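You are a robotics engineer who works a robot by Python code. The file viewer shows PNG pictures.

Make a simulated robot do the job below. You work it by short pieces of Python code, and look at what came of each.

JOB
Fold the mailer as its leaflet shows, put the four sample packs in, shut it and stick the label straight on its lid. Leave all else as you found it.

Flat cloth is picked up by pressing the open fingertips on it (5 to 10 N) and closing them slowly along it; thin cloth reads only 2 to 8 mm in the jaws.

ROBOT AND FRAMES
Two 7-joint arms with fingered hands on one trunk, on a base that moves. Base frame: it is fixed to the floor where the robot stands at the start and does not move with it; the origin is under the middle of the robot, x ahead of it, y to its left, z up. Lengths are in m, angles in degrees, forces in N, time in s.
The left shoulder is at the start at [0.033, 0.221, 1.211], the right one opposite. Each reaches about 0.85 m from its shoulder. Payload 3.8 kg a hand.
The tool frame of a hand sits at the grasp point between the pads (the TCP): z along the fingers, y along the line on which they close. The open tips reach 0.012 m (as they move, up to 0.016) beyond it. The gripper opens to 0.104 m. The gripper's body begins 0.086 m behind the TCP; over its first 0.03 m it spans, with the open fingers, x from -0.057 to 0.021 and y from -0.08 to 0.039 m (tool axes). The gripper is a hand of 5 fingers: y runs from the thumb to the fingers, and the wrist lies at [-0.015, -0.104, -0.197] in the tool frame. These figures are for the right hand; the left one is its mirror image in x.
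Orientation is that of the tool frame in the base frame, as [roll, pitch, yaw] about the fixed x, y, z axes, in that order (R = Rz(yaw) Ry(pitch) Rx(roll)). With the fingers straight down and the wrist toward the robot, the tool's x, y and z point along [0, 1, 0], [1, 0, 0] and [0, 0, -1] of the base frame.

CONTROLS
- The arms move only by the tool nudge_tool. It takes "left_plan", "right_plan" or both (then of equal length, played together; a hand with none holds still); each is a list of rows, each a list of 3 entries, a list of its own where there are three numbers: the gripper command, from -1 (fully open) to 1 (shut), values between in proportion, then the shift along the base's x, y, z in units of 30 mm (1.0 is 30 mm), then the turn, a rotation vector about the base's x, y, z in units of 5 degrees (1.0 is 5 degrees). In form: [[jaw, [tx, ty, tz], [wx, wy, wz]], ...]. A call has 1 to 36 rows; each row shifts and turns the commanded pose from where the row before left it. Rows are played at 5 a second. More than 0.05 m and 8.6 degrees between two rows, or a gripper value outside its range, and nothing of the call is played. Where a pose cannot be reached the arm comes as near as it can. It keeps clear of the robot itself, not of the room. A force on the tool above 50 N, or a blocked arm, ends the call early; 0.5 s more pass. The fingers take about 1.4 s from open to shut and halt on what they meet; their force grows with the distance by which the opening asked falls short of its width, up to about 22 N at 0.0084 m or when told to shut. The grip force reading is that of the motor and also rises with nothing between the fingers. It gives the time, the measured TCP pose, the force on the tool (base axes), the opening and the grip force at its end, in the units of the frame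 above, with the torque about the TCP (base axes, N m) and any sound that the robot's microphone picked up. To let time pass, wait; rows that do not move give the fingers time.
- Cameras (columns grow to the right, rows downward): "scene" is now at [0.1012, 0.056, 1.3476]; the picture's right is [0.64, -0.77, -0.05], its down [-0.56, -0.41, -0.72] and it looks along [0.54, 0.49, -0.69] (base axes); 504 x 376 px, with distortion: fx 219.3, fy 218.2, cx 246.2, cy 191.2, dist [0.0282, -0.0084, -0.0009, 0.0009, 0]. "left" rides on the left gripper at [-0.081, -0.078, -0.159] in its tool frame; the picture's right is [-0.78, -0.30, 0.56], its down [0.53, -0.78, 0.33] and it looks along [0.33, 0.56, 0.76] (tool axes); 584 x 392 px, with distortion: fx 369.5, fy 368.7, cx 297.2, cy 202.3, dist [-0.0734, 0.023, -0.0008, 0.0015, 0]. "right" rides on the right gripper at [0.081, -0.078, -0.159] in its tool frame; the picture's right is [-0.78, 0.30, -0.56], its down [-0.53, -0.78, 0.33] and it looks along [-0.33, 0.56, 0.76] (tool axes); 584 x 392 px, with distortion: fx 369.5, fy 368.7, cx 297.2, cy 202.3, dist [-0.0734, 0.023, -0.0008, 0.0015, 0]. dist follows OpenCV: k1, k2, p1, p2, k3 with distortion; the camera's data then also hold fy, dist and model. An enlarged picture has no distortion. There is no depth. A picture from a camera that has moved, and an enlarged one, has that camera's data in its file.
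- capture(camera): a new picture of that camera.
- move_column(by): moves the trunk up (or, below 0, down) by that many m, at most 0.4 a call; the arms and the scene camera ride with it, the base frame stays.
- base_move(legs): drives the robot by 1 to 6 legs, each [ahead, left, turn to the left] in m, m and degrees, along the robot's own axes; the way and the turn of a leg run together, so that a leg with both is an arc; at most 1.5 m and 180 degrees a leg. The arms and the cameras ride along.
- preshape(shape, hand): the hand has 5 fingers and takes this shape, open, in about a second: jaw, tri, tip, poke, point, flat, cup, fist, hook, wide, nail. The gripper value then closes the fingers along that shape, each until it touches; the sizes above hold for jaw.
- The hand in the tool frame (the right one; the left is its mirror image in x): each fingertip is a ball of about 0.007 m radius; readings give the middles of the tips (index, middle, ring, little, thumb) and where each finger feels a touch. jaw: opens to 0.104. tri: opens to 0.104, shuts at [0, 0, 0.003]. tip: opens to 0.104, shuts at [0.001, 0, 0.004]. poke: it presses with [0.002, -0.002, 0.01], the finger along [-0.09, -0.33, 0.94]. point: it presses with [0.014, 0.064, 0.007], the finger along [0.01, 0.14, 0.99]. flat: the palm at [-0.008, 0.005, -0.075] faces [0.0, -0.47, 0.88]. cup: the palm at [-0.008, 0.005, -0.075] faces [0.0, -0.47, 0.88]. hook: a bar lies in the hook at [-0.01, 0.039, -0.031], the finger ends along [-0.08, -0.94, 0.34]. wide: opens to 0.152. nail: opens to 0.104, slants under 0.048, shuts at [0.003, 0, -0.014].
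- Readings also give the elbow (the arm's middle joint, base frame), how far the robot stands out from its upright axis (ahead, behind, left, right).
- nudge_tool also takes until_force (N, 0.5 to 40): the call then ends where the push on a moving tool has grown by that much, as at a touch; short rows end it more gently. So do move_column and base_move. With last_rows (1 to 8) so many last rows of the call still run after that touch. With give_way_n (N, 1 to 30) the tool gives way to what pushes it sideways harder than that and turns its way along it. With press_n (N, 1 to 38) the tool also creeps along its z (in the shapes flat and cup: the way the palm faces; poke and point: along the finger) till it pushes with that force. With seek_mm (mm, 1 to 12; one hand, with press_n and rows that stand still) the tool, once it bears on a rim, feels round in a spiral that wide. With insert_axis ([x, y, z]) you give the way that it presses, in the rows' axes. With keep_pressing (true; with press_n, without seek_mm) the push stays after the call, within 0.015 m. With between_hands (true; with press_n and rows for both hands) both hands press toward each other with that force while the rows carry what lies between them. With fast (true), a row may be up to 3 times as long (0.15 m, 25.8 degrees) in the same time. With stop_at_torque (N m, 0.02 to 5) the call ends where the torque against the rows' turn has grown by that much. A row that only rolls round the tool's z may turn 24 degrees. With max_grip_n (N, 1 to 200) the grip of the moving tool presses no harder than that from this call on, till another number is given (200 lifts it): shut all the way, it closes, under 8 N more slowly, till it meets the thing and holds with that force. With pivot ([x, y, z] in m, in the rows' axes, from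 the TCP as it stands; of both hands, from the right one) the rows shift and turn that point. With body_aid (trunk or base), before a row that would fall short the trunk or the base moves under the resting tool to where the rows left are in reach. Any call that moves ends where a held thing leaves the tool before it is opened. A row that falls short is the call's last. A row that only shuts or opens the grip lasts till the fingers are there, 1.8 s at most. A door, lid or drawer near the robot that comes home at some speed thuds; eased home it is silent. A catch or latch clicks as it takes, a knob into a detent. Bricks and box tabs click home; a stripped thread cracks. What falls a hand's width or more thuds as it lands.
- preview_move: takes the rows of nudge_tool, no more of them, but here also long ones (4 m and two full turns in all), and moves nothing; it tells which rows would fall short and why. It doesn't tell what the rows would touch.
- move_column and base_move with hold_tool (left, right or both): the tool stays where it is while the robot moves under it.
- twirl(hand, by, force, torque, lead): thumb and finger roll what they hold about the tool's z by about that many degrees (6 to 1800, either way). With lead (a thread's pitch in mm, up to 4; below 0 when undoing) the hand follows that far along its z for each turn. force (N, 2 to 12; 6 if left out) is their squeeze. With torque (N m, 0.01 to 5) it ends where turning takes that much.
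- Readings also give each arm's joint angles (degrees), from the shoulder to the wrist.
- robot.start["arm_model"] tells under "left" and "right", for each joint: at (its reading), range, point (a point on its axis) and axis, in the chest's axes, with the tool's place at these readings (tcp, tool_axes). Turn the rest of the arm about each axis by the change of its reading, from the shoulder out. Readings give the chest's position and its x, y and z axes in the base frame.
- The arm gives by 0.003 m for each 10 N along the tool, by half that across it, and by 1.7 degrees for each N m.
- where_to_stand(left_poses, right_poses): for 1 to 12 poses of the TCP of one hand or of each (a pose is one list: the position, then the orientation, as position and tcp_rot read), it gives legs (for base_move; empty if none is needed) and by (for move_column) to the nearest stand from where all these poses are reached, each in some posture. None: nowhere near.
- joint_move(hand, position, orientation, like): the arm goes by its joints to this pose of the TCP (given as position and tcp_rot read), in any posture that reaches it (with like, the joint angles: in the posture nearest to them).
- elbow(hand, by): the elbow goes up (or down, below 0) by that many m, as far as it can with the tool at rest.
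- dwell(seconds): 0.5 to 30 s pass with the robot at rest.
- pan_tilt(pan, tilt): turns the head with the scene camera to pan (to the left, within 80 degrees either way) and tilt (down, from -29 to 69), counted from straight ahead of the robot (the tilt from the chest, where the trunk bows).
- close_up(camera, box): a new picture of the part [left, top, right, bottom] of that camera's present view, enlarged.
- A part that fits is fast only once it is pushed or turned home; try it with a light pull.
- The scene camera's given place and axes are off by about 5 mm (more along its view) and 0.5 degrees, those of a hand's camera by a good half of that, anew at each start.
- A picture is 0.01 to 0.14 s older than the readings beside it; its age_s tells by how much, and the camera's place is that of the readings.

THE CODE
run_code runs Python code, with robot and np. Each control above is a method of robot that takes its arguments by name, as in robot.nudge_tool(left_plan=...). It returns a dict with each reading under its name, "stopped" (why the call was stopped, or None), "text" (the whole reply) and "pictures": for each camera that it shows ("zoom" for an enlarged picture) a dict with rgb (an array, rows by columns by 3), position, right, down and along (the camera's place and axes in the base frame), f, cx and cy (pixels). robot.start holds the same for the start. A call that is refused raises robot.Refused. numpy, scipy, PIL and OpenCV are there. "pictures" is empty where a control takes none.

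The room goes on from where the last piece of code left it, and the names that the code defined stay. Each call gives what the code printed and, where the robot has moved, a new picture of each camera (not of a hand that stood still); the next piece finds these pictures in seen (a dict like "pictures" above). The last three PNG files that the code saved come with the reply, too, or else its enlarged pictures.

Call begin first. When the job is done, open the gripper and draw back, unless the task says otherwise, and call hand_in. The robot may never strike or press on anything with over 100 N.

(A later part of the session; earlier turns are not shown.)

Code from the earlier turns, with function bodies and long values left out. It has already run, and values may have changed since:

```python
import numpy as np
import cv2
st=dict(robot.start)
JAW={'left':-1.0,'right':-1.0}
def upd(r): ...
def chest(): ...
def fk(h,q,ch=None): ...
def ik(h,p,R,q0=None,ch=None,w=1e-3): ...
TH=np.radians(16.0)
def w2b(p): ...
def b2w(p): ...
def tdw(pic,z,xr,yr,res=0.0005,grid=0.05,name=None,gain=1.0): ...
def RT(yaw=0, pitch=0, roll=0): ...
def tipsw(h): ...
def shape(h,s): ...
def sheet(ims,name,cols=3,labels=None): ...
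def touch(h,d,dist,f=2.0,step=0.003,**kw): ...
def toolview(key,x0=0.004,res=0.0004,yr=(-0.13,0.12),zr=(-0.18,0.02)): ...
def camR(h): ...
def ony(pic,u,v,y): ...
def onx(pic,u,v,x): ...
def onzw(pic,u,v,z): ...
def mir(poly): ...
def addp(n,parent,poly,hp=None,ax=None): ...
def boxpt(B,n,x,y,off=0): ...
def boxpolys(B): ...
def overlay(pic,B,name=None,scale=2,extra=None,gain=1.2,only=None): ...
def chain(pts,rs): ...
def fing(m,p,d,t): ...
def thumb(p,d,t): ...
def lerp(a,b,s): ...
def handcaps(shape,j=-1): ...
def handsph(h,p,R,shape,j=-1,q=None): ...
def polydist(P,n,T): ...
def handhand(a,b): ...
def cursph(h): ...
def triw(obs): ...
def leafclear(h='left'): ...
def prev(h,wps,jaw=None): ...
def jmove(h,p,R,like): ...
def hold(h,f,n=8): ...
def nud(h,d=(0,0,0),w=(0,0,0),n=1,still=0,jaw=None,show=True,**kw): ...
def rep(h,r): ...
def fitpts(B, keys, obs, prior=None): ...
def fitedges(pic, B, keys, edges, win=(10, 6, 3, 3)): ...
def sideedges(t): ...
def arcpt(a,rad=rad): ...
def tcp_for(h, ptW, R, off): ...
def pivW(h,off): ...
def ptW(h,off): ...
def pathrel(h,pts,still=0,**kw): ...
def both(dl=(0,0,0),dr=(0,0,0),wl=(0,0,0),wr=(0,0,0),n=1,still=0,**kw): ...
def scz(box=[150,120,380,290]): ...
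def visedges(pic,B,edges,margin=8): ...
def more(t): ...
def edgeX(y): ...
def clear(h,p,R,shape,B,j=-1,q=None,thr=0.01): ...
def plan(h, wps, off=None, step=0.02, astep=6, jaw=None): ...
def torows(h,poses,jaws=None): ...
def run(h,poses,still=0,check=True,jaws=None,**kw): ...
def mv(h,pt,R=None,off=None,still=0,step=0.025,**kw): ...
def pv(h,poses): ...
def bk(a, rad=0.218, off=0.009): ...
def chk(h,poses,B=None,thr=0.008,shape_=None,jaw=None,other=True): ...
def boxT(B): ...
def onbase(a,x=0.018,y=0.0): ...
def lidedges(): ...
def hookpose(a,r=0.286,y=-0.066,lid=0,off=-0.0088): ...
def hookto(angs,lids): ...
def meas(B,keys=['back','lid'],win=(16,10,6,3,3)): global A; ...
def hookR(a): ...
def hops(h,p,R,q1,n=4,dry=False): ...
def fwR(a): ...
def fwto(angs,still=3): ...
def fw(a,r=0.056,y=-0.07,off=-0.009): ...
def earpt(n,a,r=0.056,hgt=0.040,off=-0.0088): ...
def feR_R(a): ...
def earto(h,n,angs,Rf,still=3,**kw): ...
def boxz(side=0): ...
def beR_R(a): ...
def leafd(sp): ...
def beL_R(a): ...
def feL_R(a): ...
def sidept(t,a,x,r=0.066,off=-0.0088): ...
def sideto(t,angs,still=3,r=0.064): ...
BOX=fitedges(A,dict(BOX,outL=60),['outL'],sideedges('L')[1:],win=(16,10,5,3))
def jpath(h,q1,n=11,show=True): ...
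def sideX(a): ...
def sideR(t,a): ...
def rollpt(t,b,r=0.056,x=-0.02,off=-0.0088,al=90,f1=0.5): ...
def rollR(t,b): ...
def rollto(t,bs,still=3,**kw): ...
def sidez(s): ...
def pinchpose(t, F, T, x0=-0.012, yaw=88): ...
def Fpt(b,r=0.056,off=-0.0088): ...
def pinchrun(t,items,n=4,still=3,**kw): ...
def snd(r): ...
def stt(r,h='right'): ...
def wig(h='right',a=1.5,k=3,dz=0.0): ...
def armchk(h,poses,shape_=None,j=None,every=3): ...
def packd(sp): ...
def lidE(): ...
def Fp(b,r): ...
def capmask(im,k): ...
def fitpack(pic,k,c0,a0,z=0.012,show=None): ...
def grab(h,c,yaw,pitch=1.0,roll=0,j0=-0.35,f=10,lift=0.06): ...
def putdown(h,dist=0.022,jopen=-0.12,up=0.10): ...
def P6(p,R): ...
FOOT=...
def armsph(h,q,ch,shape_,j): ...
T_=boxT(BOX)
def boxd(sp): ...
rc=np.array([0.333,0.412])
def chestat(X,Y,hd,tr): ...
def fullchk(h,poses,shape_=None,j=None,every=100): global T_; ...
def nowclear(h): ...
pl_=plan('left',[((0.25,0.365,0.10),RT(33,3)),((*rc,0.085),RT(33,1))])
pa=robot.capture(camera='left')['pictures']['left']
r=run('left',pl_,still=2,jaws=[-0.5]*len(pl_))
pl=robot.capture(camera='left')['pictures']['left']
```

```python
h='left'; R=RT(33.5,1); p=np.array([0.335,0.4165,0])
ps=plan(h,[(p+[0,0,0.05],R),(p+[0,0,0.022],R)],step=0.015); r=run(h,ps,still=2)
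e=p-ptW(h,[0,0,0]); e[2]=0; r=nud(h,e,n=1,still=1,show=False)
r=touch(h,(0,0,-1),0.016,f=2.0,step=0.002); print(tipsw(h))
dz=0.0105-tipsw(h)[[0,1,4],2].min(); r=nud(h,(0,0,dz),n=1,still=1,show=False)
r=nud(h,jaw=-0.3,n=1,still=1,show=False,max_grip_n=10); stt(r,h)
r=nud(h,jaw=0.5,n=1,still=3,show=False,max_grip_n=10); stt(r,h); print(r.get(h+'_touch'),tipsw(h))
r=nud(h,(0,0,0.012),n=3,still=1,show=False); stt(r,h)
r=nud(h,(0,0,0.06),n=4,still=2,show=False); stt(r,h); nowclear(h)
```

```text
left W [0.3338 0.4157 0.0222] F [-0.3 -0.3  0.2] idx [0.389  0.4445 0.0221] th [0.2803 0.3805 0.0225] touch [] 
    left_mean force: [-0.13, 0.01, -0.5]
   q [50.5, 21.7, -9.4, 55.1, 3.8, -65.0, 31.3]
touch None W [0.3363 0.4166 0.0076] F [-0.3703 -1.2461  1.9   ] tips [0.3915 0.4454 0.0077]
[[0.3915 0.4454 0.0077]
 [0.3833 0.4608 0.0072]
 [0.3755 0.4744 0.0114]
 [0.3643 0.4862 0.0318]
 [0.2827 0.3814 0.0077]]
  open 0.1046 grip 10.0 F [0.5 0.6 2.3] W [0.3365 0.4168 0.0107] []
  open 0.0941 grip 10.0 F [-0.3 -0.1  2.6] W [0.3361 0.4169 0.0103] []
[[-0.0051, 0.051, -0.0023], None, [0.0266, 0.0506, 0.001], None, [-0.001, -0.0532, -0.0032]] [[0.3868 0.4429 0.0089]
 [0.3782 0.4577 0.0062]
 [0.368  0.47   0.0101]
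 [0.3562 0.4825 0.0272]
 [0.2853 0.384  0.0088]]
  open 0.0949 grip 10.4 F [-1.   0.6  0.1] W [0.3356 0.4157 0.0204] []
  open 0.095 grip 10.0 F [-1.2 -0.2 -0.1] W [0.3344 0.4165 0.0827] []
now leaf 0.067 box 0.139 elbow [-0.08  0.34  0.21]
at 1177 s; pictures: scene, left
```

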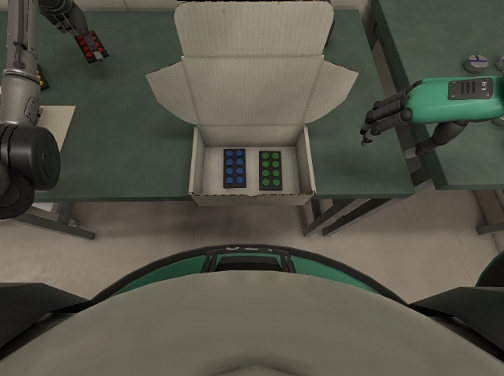

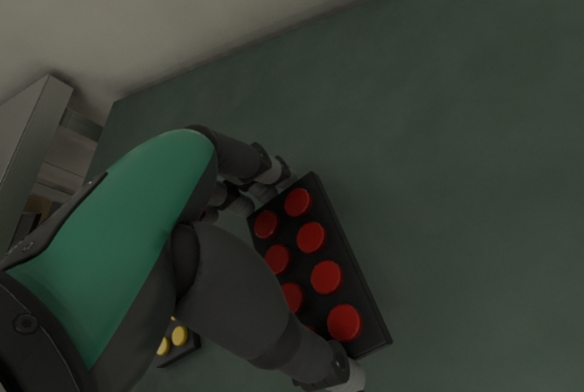

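```python
pl_=plan('left',[((0.25,0.37,0.09),RT(30,1)),((0.16,0.335,0.09),RT(15,1))]); fullchk('left',pl_,j=-1); r=run('left',pl_,still=0)
r=upd(robot.move_column(by=0.10,hold_tool='both')); print(r['stopped'],r['left_joint angles'],r['left_opening']); nowclear('left')
pl_=plan('left',[((0.06,0.305,0.07),RT(5,1)),((0.05,0.30,0.025),RT(5,1))]); fullchk('left',pl_,j=-1); r=run('left',pl_,still=2)
r=touch('left',(0,0,-1),0.02,f=1.5,step=0.002)
r=nud('left',jaw=-0.55,n=1,still=2,show=False); stt(r,'left')
r=nud('left',(0,0,0.02),n=3,show=False); r=nud('left',(0,0,0.06),n=3,still=1)
```

```text
9 [0.16  0.335 0.09 ] [ 15.  30.   2. 117.  18. -88.  24.] leaf 0.084 box 0.049 elbow [-0.23  0.37  0.13]
min leaf 0.072 box 0.049 max err 0.0
left W [0.1626 0.3345 0.0882] F [-0.1  0.2 -1.2] idx [0.219  0.3434 0.0853] th [0.1052 0.3176 0.0873] touch [[0.213, 0.3419, 0.0894], [0.2074, 0.3592, 0.0849], [0.204, 0.3738, 0.0886], None, [0.1115, 0.3196, 0.0895]] 
   q [15.9, 30.9, 0.9, 116.5, 18.2, -88.5, 25.1]
None [7.9, 27.7, -4.1, 102.5, 12.8, -70.7, 25.8] 0.096
now leaf 0.086 box 0.046 elbow [-0.27  0.36  0.22]
   8 [0.05  0.3   0.025] [-17.  29.  -1. 116.  14. -58.  22.] leaf 0.11 box 0.09 elbow [-0.38  0.37  0.23]
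min leaf 0.086 box 0.041 max err 0.0
left W [0.0488 0.3009 0.0244] F [-0.8 -0.1 -0.2] idx [0.1053 0.3    0.0222] th [-0.0104  0.2942  0.0224] touch [[0.0986, 0.2994, 0.0255], [0.0982, 0.3169, 0.0215], [0.0955, 0.3326, 0.0245], None, [-0.0052, 0.2952, 0.0245]] 
    left_mean force: [-0.04, -0.06, -0.56]
   q [-18.1, 29.2, -0.8, 116.8, 13.7, -57.6, 21.9]
touch stopped in row 9 (left hand): the force on the tool changed by as much as was asked; the commanded pose now lies on the row's line, as far along as the tool got W [0.0503 0.3001 0.0126] F [0.2487 0.1347 0.8   ] tips [0.1066 0.2986 0.0102]
  open 0.1148 grip 0.1 F [ 0.2 -0.2  0.9] W [0.0504 0.3002 0.0123] []
left W [0.0522 0.2993 0.0918] F [-0.3 -0.  -0.1] idx [0.1139 0.2993 0.0919] th [-0.0149  0.2933  0.0929] touch []
at 1191 s; pictures: scene, left
```

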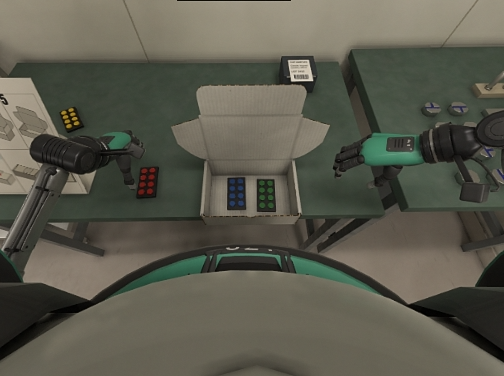

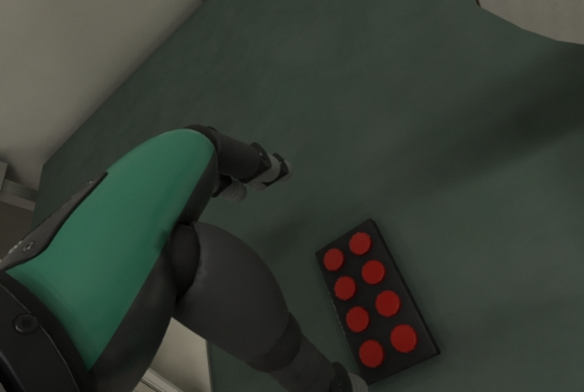

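```python
pl=robot.capture(camera='left')['pictures']['left']; c=fitpack(pl,'red',(0.048,0.30),5,z=0.015)
zp=boxz(0); cb=fitpack(zp,'blue',(0.008,0.036),0,z=0.018); cg=fitpack(zp,'green',(0.004,-0.048),0,z=0.018)
r=shape('left','jaw')
pl_=plan('left',[((c[0],c[1],0.085),RT(c[2]-90,1))]); fullchk('left',pl_,j=-0.6,every=4); pv('left',pl_)
fullchk('left',pl_+[(np.array([c[0],c[1],0.012]),RT(c[2]-90,1))],j=-0.4)
```

```text
red n 8 c [0.0524 0.3016] ang 5.3 scale 0.994 rms 0.04
blue n 8 c [0.0127 0.0346] ang 1.9 scale 0.989 rms 0.1
green n 8 c [ 0.0066 -0.0507] ang -1.0 scale 0.984 rms 0.09
   4 [0.052 0.3   0.089] [-16.  45.   4. 118.  50. -58.  -9.] leaf 0.121 box 0.091 elbow [-0.36  0.43  0.27]
   8 [0.052 0.301 0.088] [ -9.  50.   1. 109.  73. -62. -40.] leaf 0.111 box 0.083 elbow [-0.33  0.45  0.29]
   12 [0.052 0.301 0.086] [  3.  50.  -6.  99.  84. -75. -66.] leaf 0.084 box 0.069 elbow [-0.29  0.45  0.29]
   14 [0.052 0.302 0.085] [ 10.  49. -11.  93.  87. -82. -77.] leaf 0.071 box 0.066 elbow [-0.27  0.44  0.29]
min leaf 0.071 box 0.066 max err 0.0
15 every row is in reach
   15 [0.052 0.302 0.012] [ 10.  44. -15.  83.  83. -78. -85.] leaf 0.043 box 0.1 elbow [-0.27  0.42  0.27]
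min leaf 0.043 box 0.069 max err 0.0
at 1193 s; pictures: scene, left, 996_zoom.png
```

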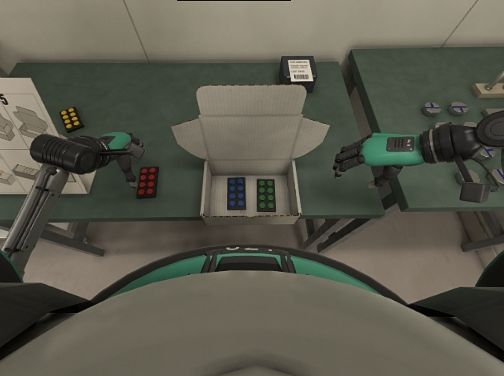

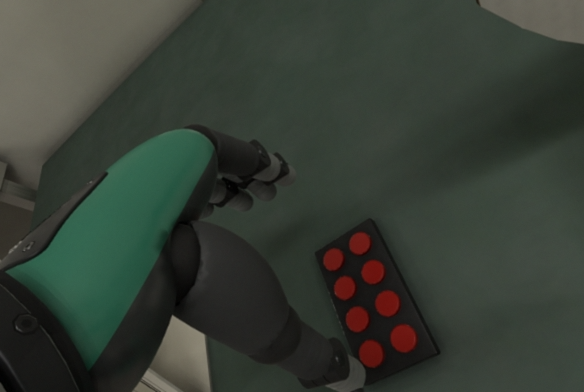

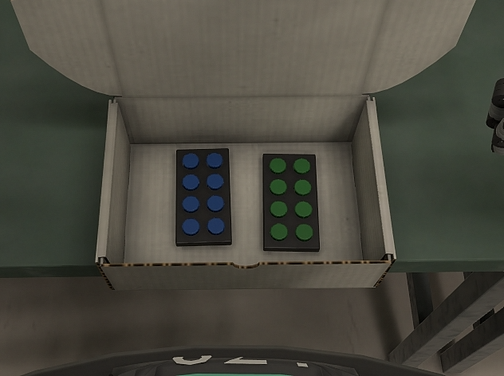

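```python
r=run('left',pl_,still=1,jaws=[-0.6]*len(pl_)); nowclear('left')
r=grab('left',c,c[2]-90,lift=0.11)
tp=np.array([0.009,0.0346,0]); Rp=RT(-90+1.9,1)
pl_=plan('left',[((0.0,0.24,0.125),Rp),(tp+[0,0,0.125],Rp),(tp+[0,0,0.046],Rp)]); chk('left',pl_,thr=0.02,jaw=0.1)
```

```text
left W [0.0516 0.3021 0.0855] F [-0.4 -0.3  0.1] idx [0.0497 0.2532 0.0827] th [0.0475 0.3515 0.0823] touch [] 
   q [10.0, 52.0, -13.1, 94.3, 89.0, -80.5, -76.7]
now leaf 0.074 box 0.06 elbow [-0.27  0.45  0.3 ]
left W [0.0534 0.3012 0.0219] F [-0.  -0.7 -0.9] idx [0.0514 0.2581 0.0187] th [0.0491 0.3441 0.0177] touch [] 
    left_mean force: [0.06, -0.05, -0.29]
   q [10.6, 46.5, -16.8, 84.7, 85.9, -76.5, -84.1]
touch stopped in row 6 (left hand): the force on the tool changed by as much as was asked; the commanded pose now lies on the row's line, as far along as the tool got W [0.052  0.3016 0.0131] F [1.2642 0.0416 0.2   ] tips [0.05   0.2585 0.01  ]
[0.0109 0.0101 0.0156 0.0278 0.0097]
  open 0.0474 grip 5.6 F [-0.1 -0.1 -0.1] W [0.0492 0.3025 0.014 ] []
  open 0.0481 grip 10.1 F [0.4 0.2 0.3] W [0.0492 0.3026 0.0139] []
[[-0.0059, 0.0263, 0.0036], [0.0113, 0.0257, 0.004], [0.0279, 0.0254, 0.0007], None, [-0.0003, -0.0279, 0.0029]]
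  open 0.0481 grip 10.3 F [ 0.1 -0.2 -1.1] W [0.0522 0.3022 0.0259] []
  open 0.0478 grip 9.6 F [-0.  -0.5  0.2] W [0.0499 0.3026 0.1227] []
[0.12, -0.12, -0.01] None
chk 20 {'lid': (17.9, (44, 20, -82), 19), 'back': (19.9, (42, 29, -30), 19)} other hand (176.4, [11.0, 46.0, -34.0], [-11.0, 49.0, -35.0], 15)
at 1208 s; pictures: scene, left
```

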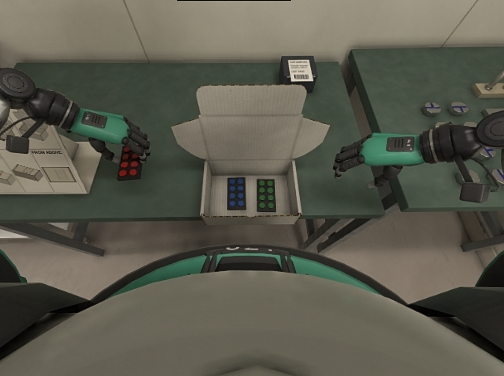

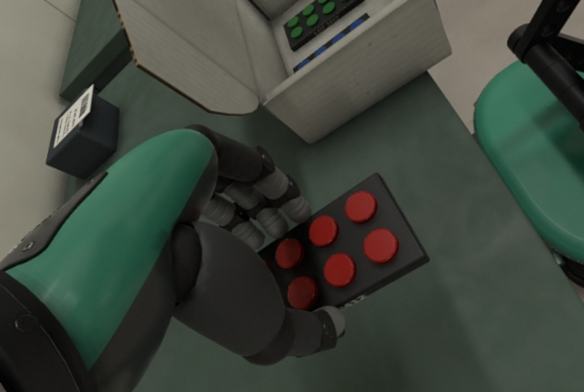

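```python
r=run('left',pl_,still=2); stt(r,'left')
e=tp+[-0.001,0,0]-ptW('left',[0,0,0]); e[2]=0; r=nud('left',e,n=1,still=1,show=False)
r=putdown('left',dist=0.024,up=0.09)
pl_=plan('left',[((-0.01,0.22,0.14),RT(-70,5))]); chk('left',pl_,thr=0.02); r=run('left',pl_,still=0)
zp=boxz(0); overlay(zp,None,'a.png')
```

```text
left W [0.009  0.0339 0.0451] F [ 0.6  0.5 -0.4] idx [0.0035 0.0019 0.0415] th [0.0085 0.0669 0.0411] touch [[0.0032, 0.0075, 0.0416], [0.0203, 0.0081, 0.0412], [0.037, 0.0094, 0.045], None, [0.0078, 0.0615, 0.042]] 
    left_mean force: [0.22, -0.16, -0.92]
   q [17.5, 29.6, -40.9, 104.7, 60.4, -69.9, -48.7]
  open 0.0478 grip 10.2 F [ 0.6  0.5 -0.4] W [0.009  0.0339 0.0451] []
touch stopped in row 11 (left hand): the force on the tool changed by as much as was asked; the commanded pose now lies on the row's line, as far along as the tool got W [0.0085 0.0347 0.03  ] F [ 0.1632 -0.1528 -0.1   ] tips [0.003  0.0027 0.0264]
  open 0.0572 grip 0.1 F [-1.   0.3  0. ] W [0.0085 0.0346 0.0302] []
  open 0.0572 grip 0.1 F [ 0.2  0.2 -0.8] W [0.0072 0.034  0.1195] []
chk 10 {} other hand (192.2, [11.0, 49.0, -35.0], [-11.0, 49.0, -35.0], 0)
left W [-0.0092  0.222   0.1413] F [ 1.  -0.3  0. ] idx [-0.002   0.1861  0.1408] th [-0.0211  0.2564  0.1355] touch [] 
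   q [-14.1, 58.2, 1.0, 124.5, 85.2, -63.4, -47.9]
at 1222 s; pictures: scene, left, a.png
```

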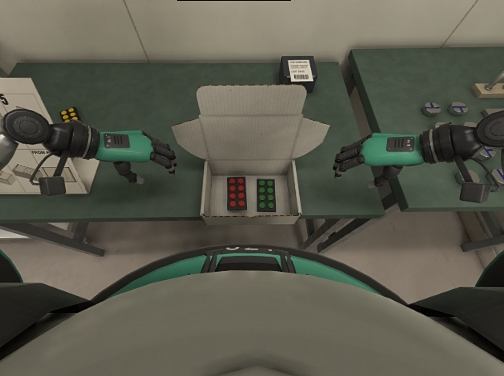

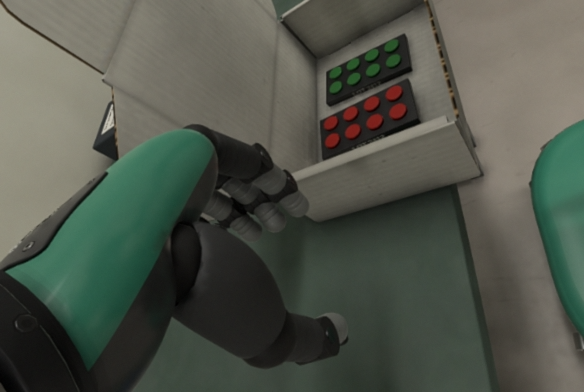

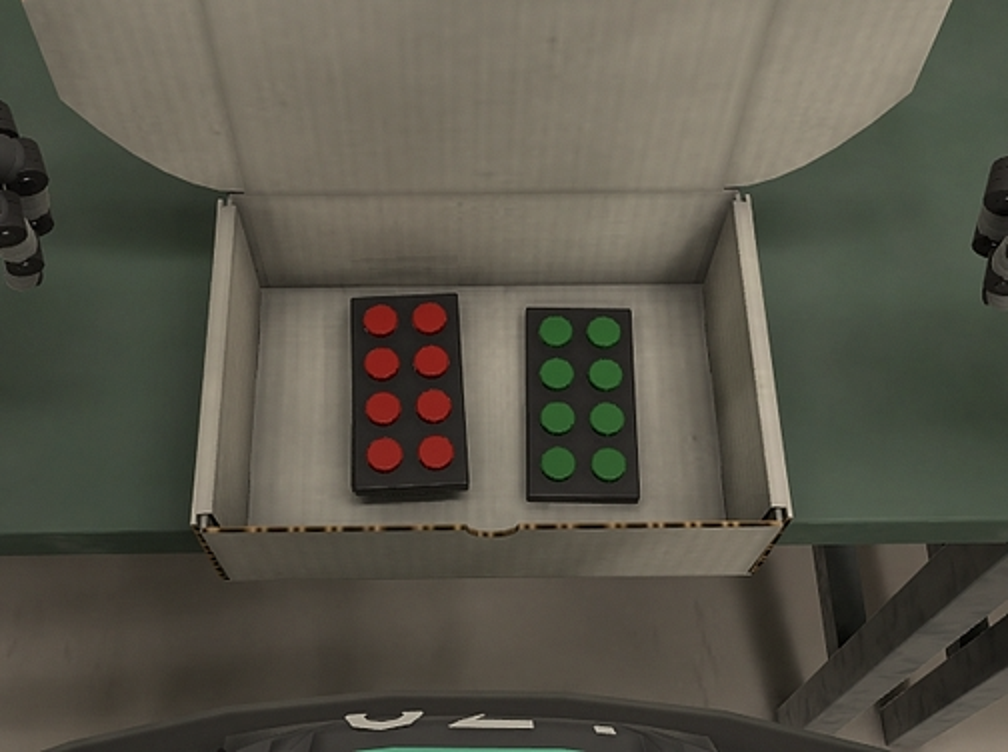

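```python
r=upd(robot.move_column(by=0.10)); print(r['stopped'],r['chest position'],r['chest axes'],r['trunk travel left (down, up)'],ptW('left',[0,0,0]),ptW('right',[0,0,0]))
ph=np.array([0.10,-0.36,0.36]); Rh=RT(48,1)
for q0 in ([40,40,0,90,70,-90,-40],[60,50,-20,90,70,-80,-30]):
    q,e,ea=ik('right',w2b(ph),Rh,q0=q0); print(np.round(q),e,b2w(fk('right',q)[2][3]))
pr_=plan('right',[(ph,Rh)]); fullchk('right',pr_,every=3); pv('right',pr_)
```

```text
None [0.0482, 0.2955, 1.3793] [[0.9588, 0.2842, -0.0006], [-0.2842, 0.9588, 0.0], [0.0005, 0.0002, 1.0]] [-0.449, 0.008] [-0.0083  0.22    0.2381] [-0.0205 -0.2389  0.2485]
[ 17.  43.  13. 101.  72. -96. -40.] 0.0010949277553356843 [-0.244  -0.4207  0.3896]
[ 27.  82. -26. 101. 106. -61. -39.] 0.004013521053253465 [-0.2859 -0.5031  0.5448]
   3 [ 0.023 -0.283  0.289] [-10.  54.  12. 117.  86. -77. -46.] leaf 0.715 box 0.11 elbow [-0.33 -0.45  0.41]
   6 [ 0.056 -0.316  0.319] [ -1.  57.  10. 111.  87. -79. -42.] leaf 0.748 box 0.144 elbow [-0.31 -0.46  0.42]
   9 [ 0.089 -0.349  0.35 ] [  9.  59.   6. 104.  87. -81. -38.] leaf 0.782 box 0.189 elbow [-0.28 -0.47  0.44]
   10 [ 0.1  -0.36  0.36] [ 14.  60.   4. 101.  86. -82. -37.] leaf 0.794 box 0.205 elbow [-0.27 -0.47  0.45]
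min leaf 0.684 box 0.087 max err 0.0
11 every row is in reach
at 1223 s; pictures: scene, right, left
```

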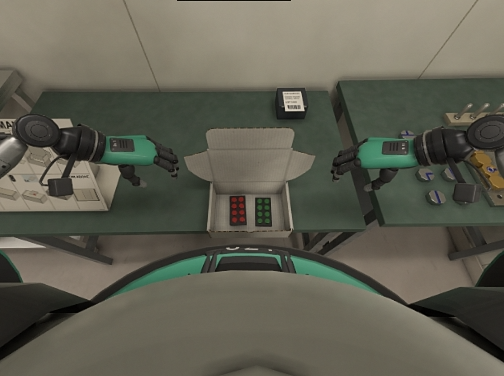

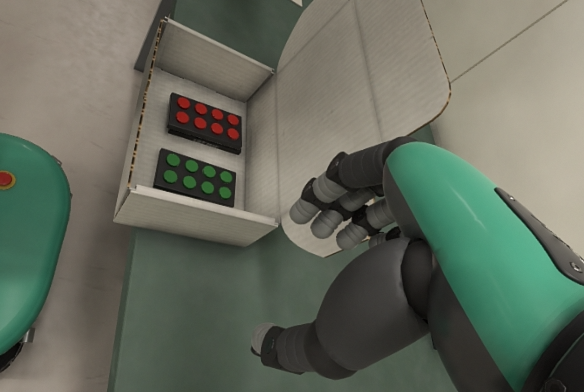

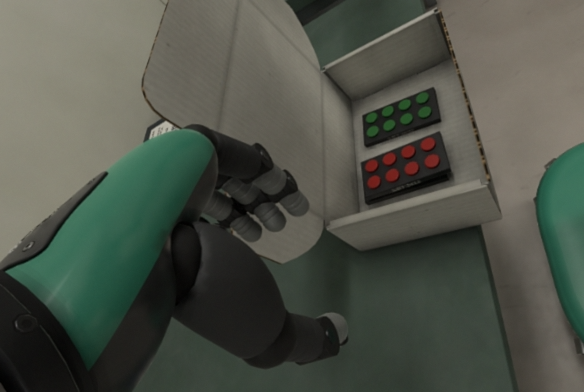

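```python
r=run('right',pr_,still=0); nowclear('right')
r=mv('left',(0.0,0.22,0.32),RT(-65,8))
r=upd(robot.pan_tilt(pan=80,tilt=35))
```

```text
right W [ 0.0993 -0.3601  0.3617] F [-0.7 -0.5  0.2] idx [ 0.12   -0.3294  0.3577] th [ 0.0756 -0.3873  0.3581] touch [] 
   q [14.3, 60.3, 2.9, 101.0, 86.4, -81.7, -36.3]
now leaf 0.777 box 0.199 elbow [-0.27 -0.47  0.45]
left W [0.0004 0.2216 0.3191] F [0.1 0.3 0.1] idx [0.0108 0.1866 0.3205] th [-0.0145  0.2545  0.3115] touch [] 
   q [-13.1, 62.7, 8.8, 128.4, 91.6, -64.8, -37.5]
at 1229 s; pictures: scene, right, left
```

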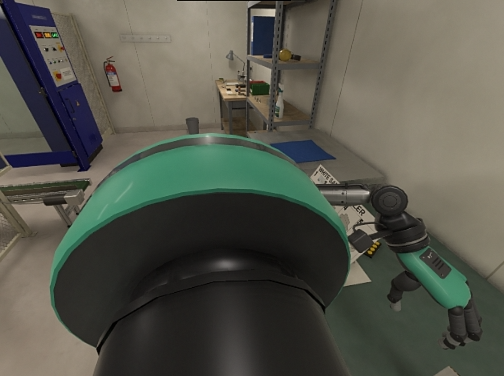

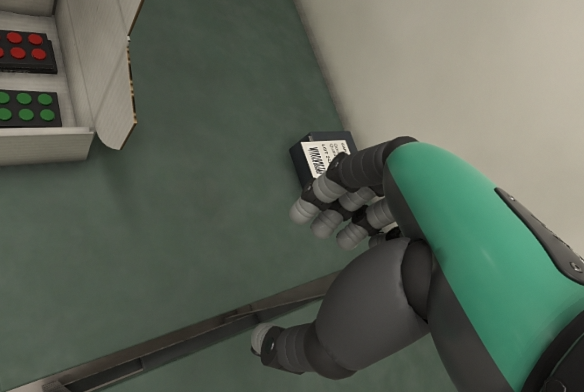

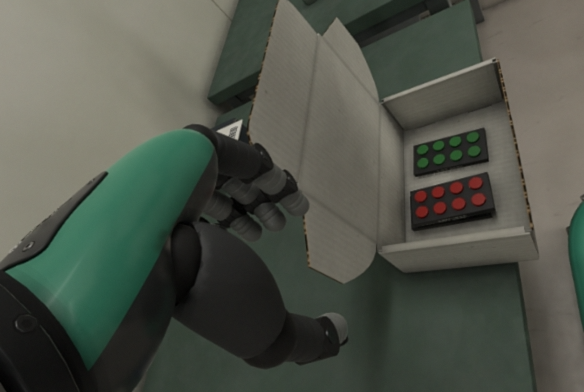

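```python
s_=seen['scene']
print('conveyor',onzw(s_,82,196,0.0),onzw(s_,82,196,-0.2),onzw(s_,30,238,-0.8))
def baseW():
    x,y,hd=st['robot x, y, heading']; p=b2w(np.array([x,y,0.8])); return np.array([p[0],p[1],hd-TH if abs(TH)>2 else hd-np.degrees(TH)])
print(TH,baseW())
def drive(X=None,Y=None,hd=None,**kw):
    b=baseW(); legs=[]
    if X is not None:
        a=np.radians(b[2]); d=np.array([X,Y])-b[:2]; legs.append([float(d[0]*np.cos(a)+d[1]*np.sin(a)),float(-d[0]*np.sin(a)+d[1]*np.cos(a)),0.0])
    if hd is not None: legs.append([0.0,0.0,float(hd-b[2])])
    r=upd(robot.base_move(legs=legs,**kw)); print('drive',r['stopped'],baseW().round(4),'L',ptW('left',[0,0,0]),'R',ptW('right',[0,0,0]),snd(r)); return r
r=upd(robot.pan_tilt(pan=0,tilt=50))
if onzw(s_,82,196,0.0)[0]<-1.0:
    r=drive(-0.35,0.16); r=drive(hd=30)
```

```text
conveyor [-1.0491  1.2292  0.    ] [-1.2475  1.5409 -0.2   ] [-2.0289  1.8458 -0.8   ]
0.28885199120506155 [-0.3441  0.0079 -0.25  ]
drive None [-0.3506  0.1556  0.15  ] L [-0.0064  0.3736  0.3188] R [ 0.0943 -0.2075  0.3616] []
drive None [-0.3501  0.1563 30.75  ] L [-0.1651  0.5156  0.3197] R [0.2191 0.0679 0.3623] []
at 1235 s; pictures: scene, right, left
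```

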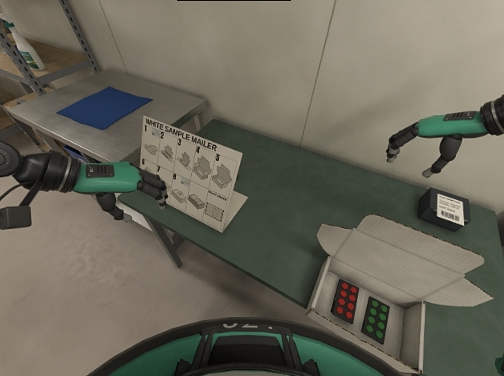

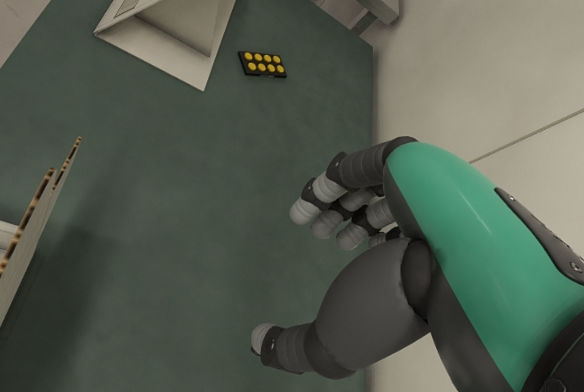

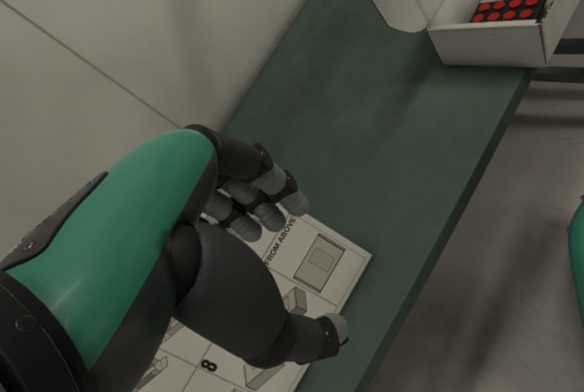

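```python
yc=np.array([0.297,0.612]); T_=boxT(BOX)
for X,Y,hd in ((-0.30,0.33,65),(-0.30,0.30,70),(-0.30,0.28,75),(-0.30,0.32,75),(-0.29,0.28,70)):
  for yaw in (122,):
    ch=chestat(X,Y,hd,0); out=[]
    for zz in (0.012,0.1,0.25):
        q,e,ea=ik('right',w2b(np.array([*yc,zz])),RT(yaw,1),q0=[25,45,-5,60,75,-75,-70],ch=ch); sp=armsph('right',q,ch,'jaw',-0.4)
        out.append((zz,np.round(q).astype(int).tolist(),float(round(e,1)),leafd(sp),boxd(sp),sp[2].round(2).tolist()))
    print(X,Y,hd,yaw); [print('    ',o) for o in out]
z=robot.close_up(camera='right',box=[90,0,300,141])['pictures']['zoom']; overlay(z,None,'a.png',gain=1.5,extra=FOOT)
```

```text
-0.3 0.33 65 122
     (0.012, [34, 37, -9, 44, 75, -74, -87], 0.0, 0.048, 0.114, [0.13, 0.32, 0.29])
     (0.1, [30, 43, -7, 62, 77, -81, -74], 0.0, 0.073, 0.101, [0.14, 0.29, 0.3])
     (0.25, [39, 50, -5, 73, 81, -94, -59], 0.0, 0.094, 0.137, [0.17, 0.29, 0.34])
-0.3 0.3 70 122
     (0.012, [32, 39, -6, 43, 76, -73, -86], 0.0, 0.053, 0.112, [0.13, 0.31, 0.29])
     (0.1, [27, 46, -4, 61, 78, -79, -72], 0.0, 0.079, 0.101, [0.15, 0.28, 0.3])
     (0.25, [36, 53, -2, 73, 81, -92, -58], 0.0, 0.094, 0.134, [0.18, 0.28, 0.35])
-0.3 0.28 75 122
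     (0.012, [27, 42, -3, 45, 78, -72, -85], 0.0, 0.058, 0.109, [0.14, 0.31, 0.29])
     (0.1, [22, 49, 1, 62, 80, -78, -71], 0.0, 0.084, 0.102, [0.16, 0.28, 0.31])
     (0.25, [29, 57, 4, 74, 83, -91, -57], 0.0, 0.094, 0.132, [0.18, 0.27, 0.35])
-0.3 0.32 75 122
     (0.012, [15, 45, 3, 55, 82, -72, -83], 0.0, 0.061, 0.102, [0.14, 0.3, 0.29])
     (0.1, [10, 51, 10, 70, 83, -79, -71], 0.0, 0.082, 0.098, [0.15, 0.28, 0.3])
     (0.25, [16, 58, 16, 81, 85, -93, -57], 0.0, 0.094, 0.136, [0.18, 0.28, 0.34])
-0.29 0.28 70 122
     (0.012, [34, 37, -8, 42, 75, -72, -85], 0.0, 0.058, 0.109, [0.14, 0.31, 0.29])
     (0.1, [30, 44, -6, 60, 77, -79, -71], 0.0, 0.084, 0.1, [0.16, 0.28, 0.3])
     (0.25, [39, 51, -5, 72, 79, -92, -57], 0.0, 0.094, 0.126, [0.18, 0.27, 0.35])
at 1235 s; pictures: a.png
```

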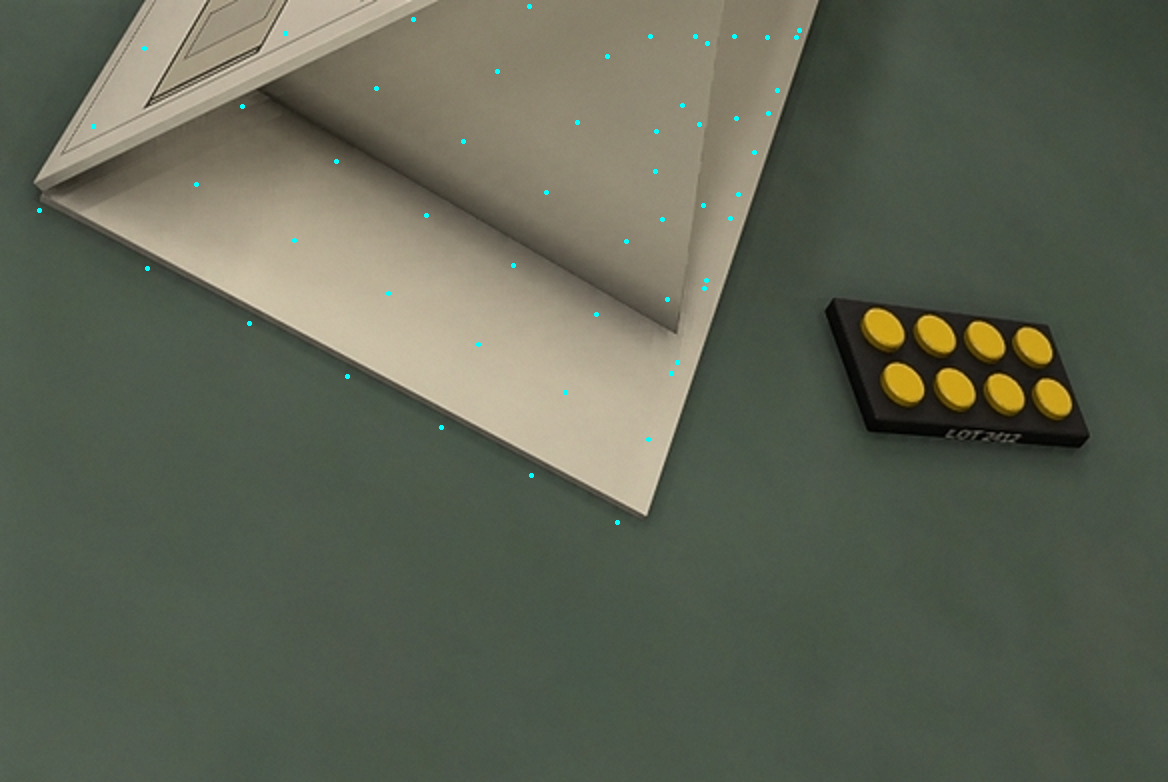

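```python
r=drive(hd=55)
pr_=plan('right',[(ptW('right',[0,0,0])+[0.06,0.03,0.0],None)]); r=run('right',pr_,still=0); nowclear('right')
r=drive(hd=75); r=drive(-0.305,0.30); nowclear('right')
r=upd(robot.pan_tilt(pan=-40,tilt=45))
pr_=plan('right',[((0.31,0.59,0.34),RT(120,1))]); fullchk('right',pr_); pv('right',pr_)
```

```text
drive None [-0.3495  0.1515 54.75  ] L [-0.3294  0.5605  0.318 ] R [0.2047 0.3075 0.3611] []
right W [0.2639 0.3371 0.3604] F [ 0.2 -0.4  0.2] idx [0.2507 0.3717 0.3564] th [0.2725 0.302  0.3568] touch [] 
   q [34.5, 54.4, -9.9, 82.0, 82.4, -85.4, -44.6]
now leaf 0.137 box 0.089 elbow [ 0.1  -0.    0.45]
drive None [-0.3496  0.1556 74.75  ] L [-0.4707  0.5428  0.3199] R [0.1604 0.538  0.3612] []
drive None [-0.3066  0.2952 74.75  ] L [-0.4239  0.6883  0.3179] R [0.2066 0.6834 0.361 ] []
now leaf 0.085 box 0.211 elbow [0.17 0.31 0.45]
   7 [0.31 0.59 0.34] [ 18.  64.   6.  74.  91. -86. -60.] leaf 0.132 box 0.184 elbow [0.18 0.25 0.47]
min leaf 0.088 box 0.184 max err 0.0
8 every row is in reach
at 1243 s; pictures: scene, right, left
```

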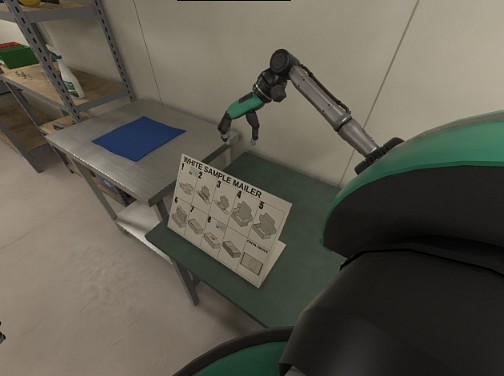

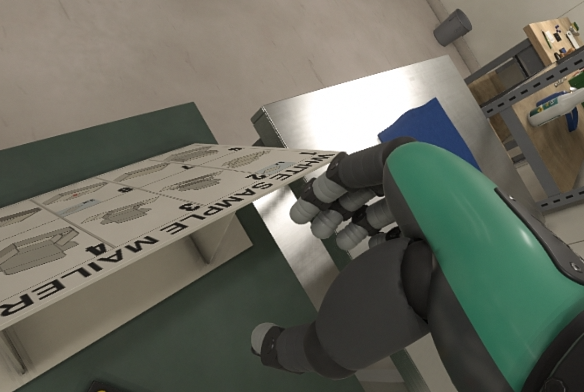

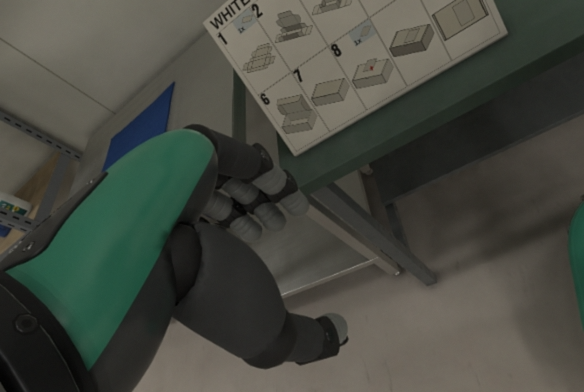

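```python
z=robot.close_up(camera='scene',box=[165,200,275,290])['pictures']['zoom']; overlay(z,None,'a.png',gain=1.3)
z=robot.close_up(camera='left',box=[270,20,440,140])['pictures']['zoom']; overlay(z,None,'b.png',gain=1.9)
r=run('right',pr_,still=0); nowclear('right')
r=upd(robot.move_column(by=-0.10)); print(r['stopped'],ptW('right',[0,0,0])); nowclear('right')
pr_=plan('right',[((0.305,0.60,0.17),RT(120,1)),((*yc,0.10),RT(122,2))]); fullchk('right',pr_,every=3); pv('right',pr_)
```

```text
right W [0.3122 0.5906 0.3397] F [ 0.1  0.6 -0.2] idx [0.2892 0.6197 0.336 ] th [0.3308 0.5598 0.3358] touch [] 
   q [18.3, 63.5, 5.6, 73.0, 91.2, -86.0, -60.2]
now leaf 0.124 box 0.184 elbow [0.18 0.25 0.47]
None [0.3118 0.5894 0.2408]
now leaf 0.104 box 0.123 elbow [0.17 0.26 0.34]
   3 [0.305 0.6   0.17 ] [ 17.  53.  11.  72.  81. -85. -65.] leaf 0.105 box 0.107 elbow [0.16 0.27 0.32]
   6 [0.299 0.609 0.118] [ 18.  49.   8.  66.  80. -81. -71.] leaf 0.085 box 0.099 elbow [0.15 0.28 0.31]
   7 [0.297 0.612 0.1  ] [ 19.  48.   7.  63.  79. -80. -74.] leaf 0.077 box 0.099 elbow [0.15 0.28 0.3 ]
min leaf 0.077 box 0.099 max err 0.0
8 every row is in reach
at 1247 s; pictures: scene, right, left, a.png, b.png
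```

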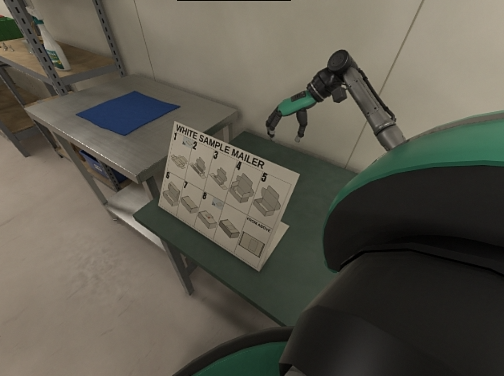

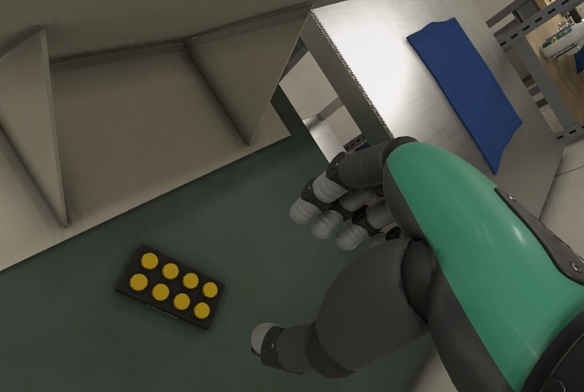

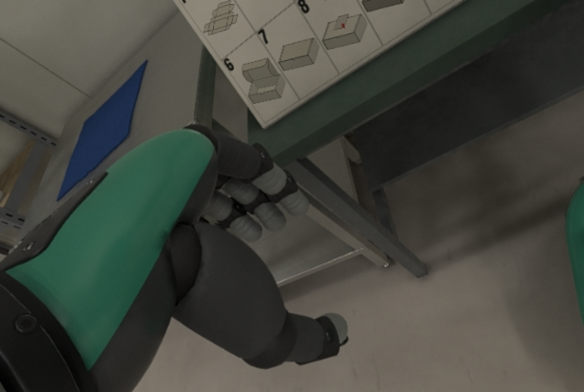

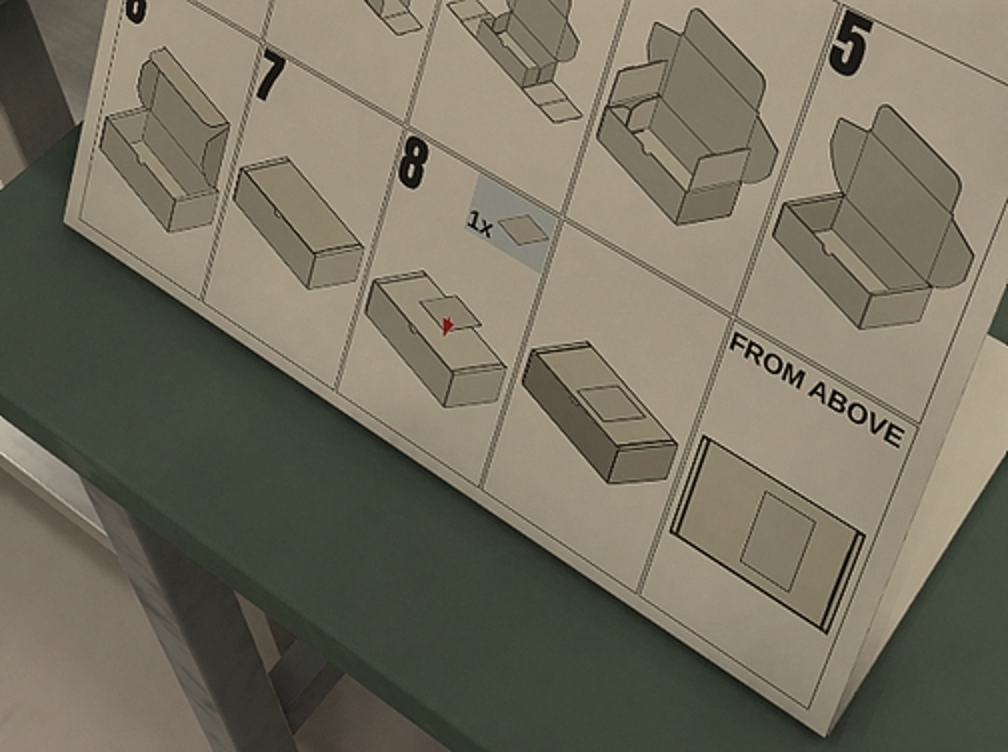

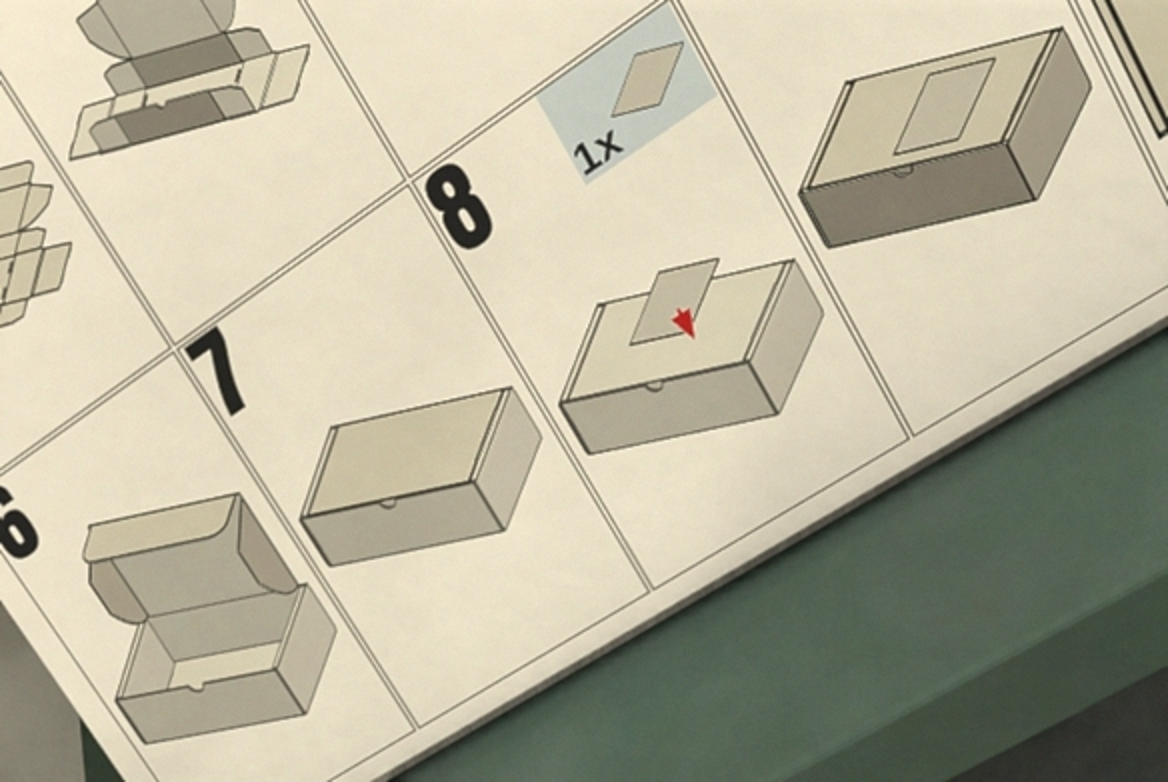

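```python
z=robot.close_up(camera='scene',box=[226,222,278,261])['pictures']['zoom']; overlay(z,None,'a.png',gain=1.4); ZFA=z
r=run('right',pr_,still=2,jaws=[-0.6]*len(pr_)); nowclear('right')
pr=robot.capture(camera='right')['pictures']['right']
c=fitpack(pr,'yellow',yc,32.6,z=0.013)
tdw(pr,0.010,(0.18,0.39),(0.52,0.72),res=0.0003,grid=0.02,gain=1.6,name='b.png')
fullchk('right',plan('right',[((c[0],c[1],0.012),RT(c[2]+90,2.5))]),j=-0.35)
```

```text
right W [0.2951 0.613  0.0988] F [-0.1 -0.1 -0.7] idx [0.2646 0.6519 0.0973] th [0.3219 0.5714 0.0938] touch [] 
    right_mean force: [0.25, 0.23, -0.23]
   q [19.1, 47.6, 6.7, 62.6, 78.9, -80.3, -73.4]
now leaf 0.075 box 0.1 elbow [0.15 0.28 0.3 ]
yellow n 8 c [0.2935 0.6168] ang 33.0 scale 0.988 rms 0.05
   4 [0.293 0.617 0.012] [ 26.  41.   2.  45.  77. -74. -88.] leaf 0.048 box 0.115 elbow [0.13 0.32 0.29]
min leaf 0.048 box 0.099 max err 0.0
at 1249 s; pictures: scene, right, a.png, b.png
```

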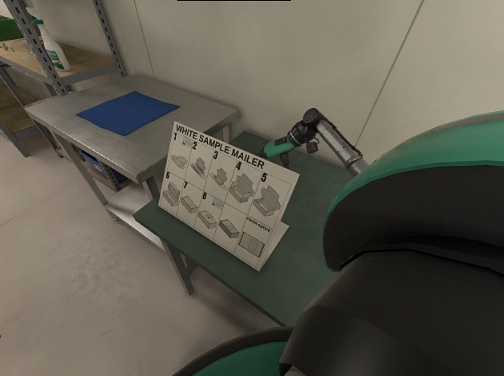

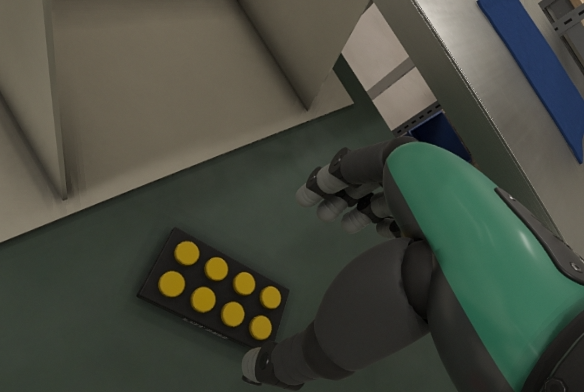

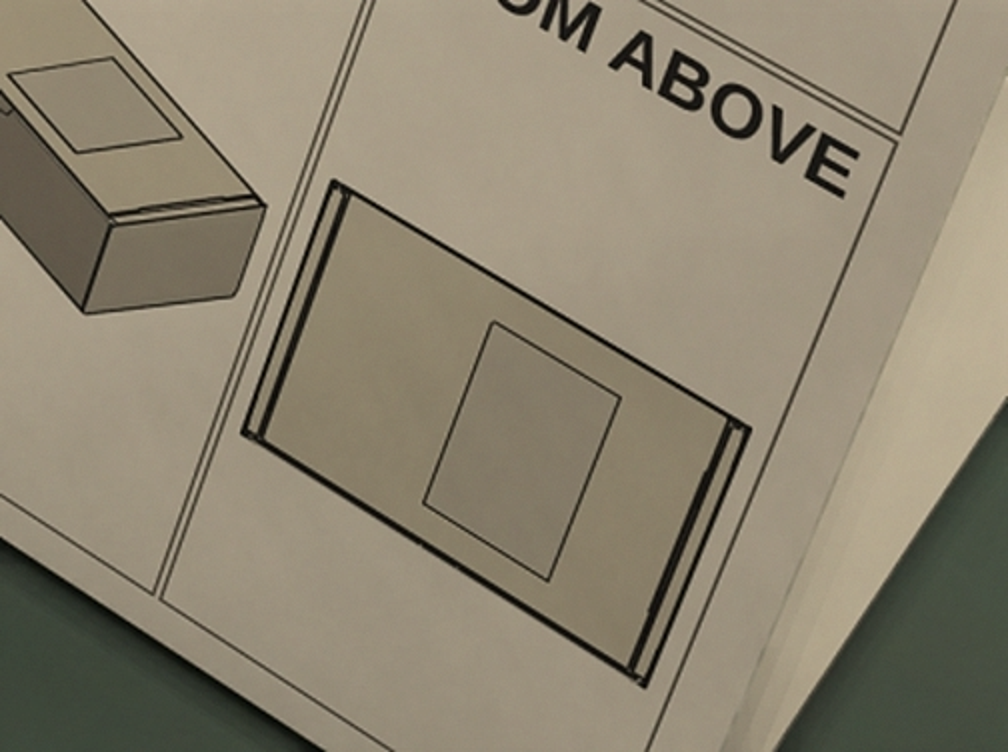

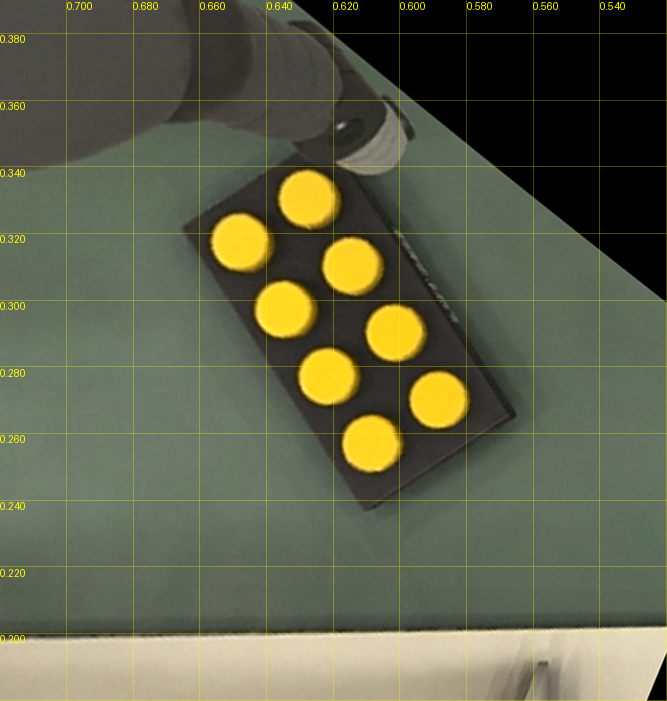

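```python
Hh=cv2.getPerspectiveTransform(np.float32([[333,180],[751,429],[645,688],[242,432]]),np.float32([[0.0815,0.1265],[0.0815,-0.1265],[-0.0815,-0.1265],[-0.0815,0.1265]]))
lab=cv2.perspectiveTransform(np.float32([[[493,322],[621,398],[549,581],[423,502]]]),Hh)[0]; print(lab,lab.mean(0))
r=grab('right',c,c[2]+90,pitch=1.5,lift=0.10); nowclear('right')
```

```text
[[ 0.0577  0.0177]
 [ 0.0582 -0.0594]
 [-0.0577 -0.0596]
 [-0.0579  0.0184]] [ 0.0001 -0.0207]
right W [0.2926 0.6167 0.0201] F [-0.2 -0.1  0.6] idx [0.2646 0.6489 0.0179] th [0.3157 0.5809 0.0159] touch [] 
    right_mean force: [-0.22, 0.12, -0.11]
   q [24.2, 42.0, 2.5, 47.7, 76.4, -74.5, -85.6]
touch stopped in row 6 (right hand): the force on the tool changed by as much as was asked; the commanded pose now lies on the row's line, as far along as the tool got W [0.294  0.6169 0.0124] F [ 0.5078 -0.0466  0.5   ] tips [0.266  0.6492 0.0102]
[0.0112 0.0109 0.0148 0.028  0.0092]
  open 0.0497 grip 9.7 F [-0.5  0.3  0.1] W [0.2946 0.6172 0.0143] []
  open 0.0495 grip 9.7 F [-0.3 -0.2  0.4] W [0.2945 0.6173 0.0143] []
[[0.0053, 0.0287, 0.004], [-0.0104, 0.0269, 0.0028], [-0.0282, 0.0268, 0.0009], None, [0.0014, -0.0257, 0.0034]]
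  open 0.0493 grip 10.0 F [-1.   0.1  0.8] W [0.296  0.6176 0.0247] []
  open 0.0488 grip 10.1 F [-0.6 -0.3 -0.5] W [0.2973 0.6189 0.1135] []
[-0.1, -0.26, -0.27] None
now leaf 0.076 box 0.105 elbow [0.15 0.29 0.3 ]
at 1258 s; pictures: scene, right
```

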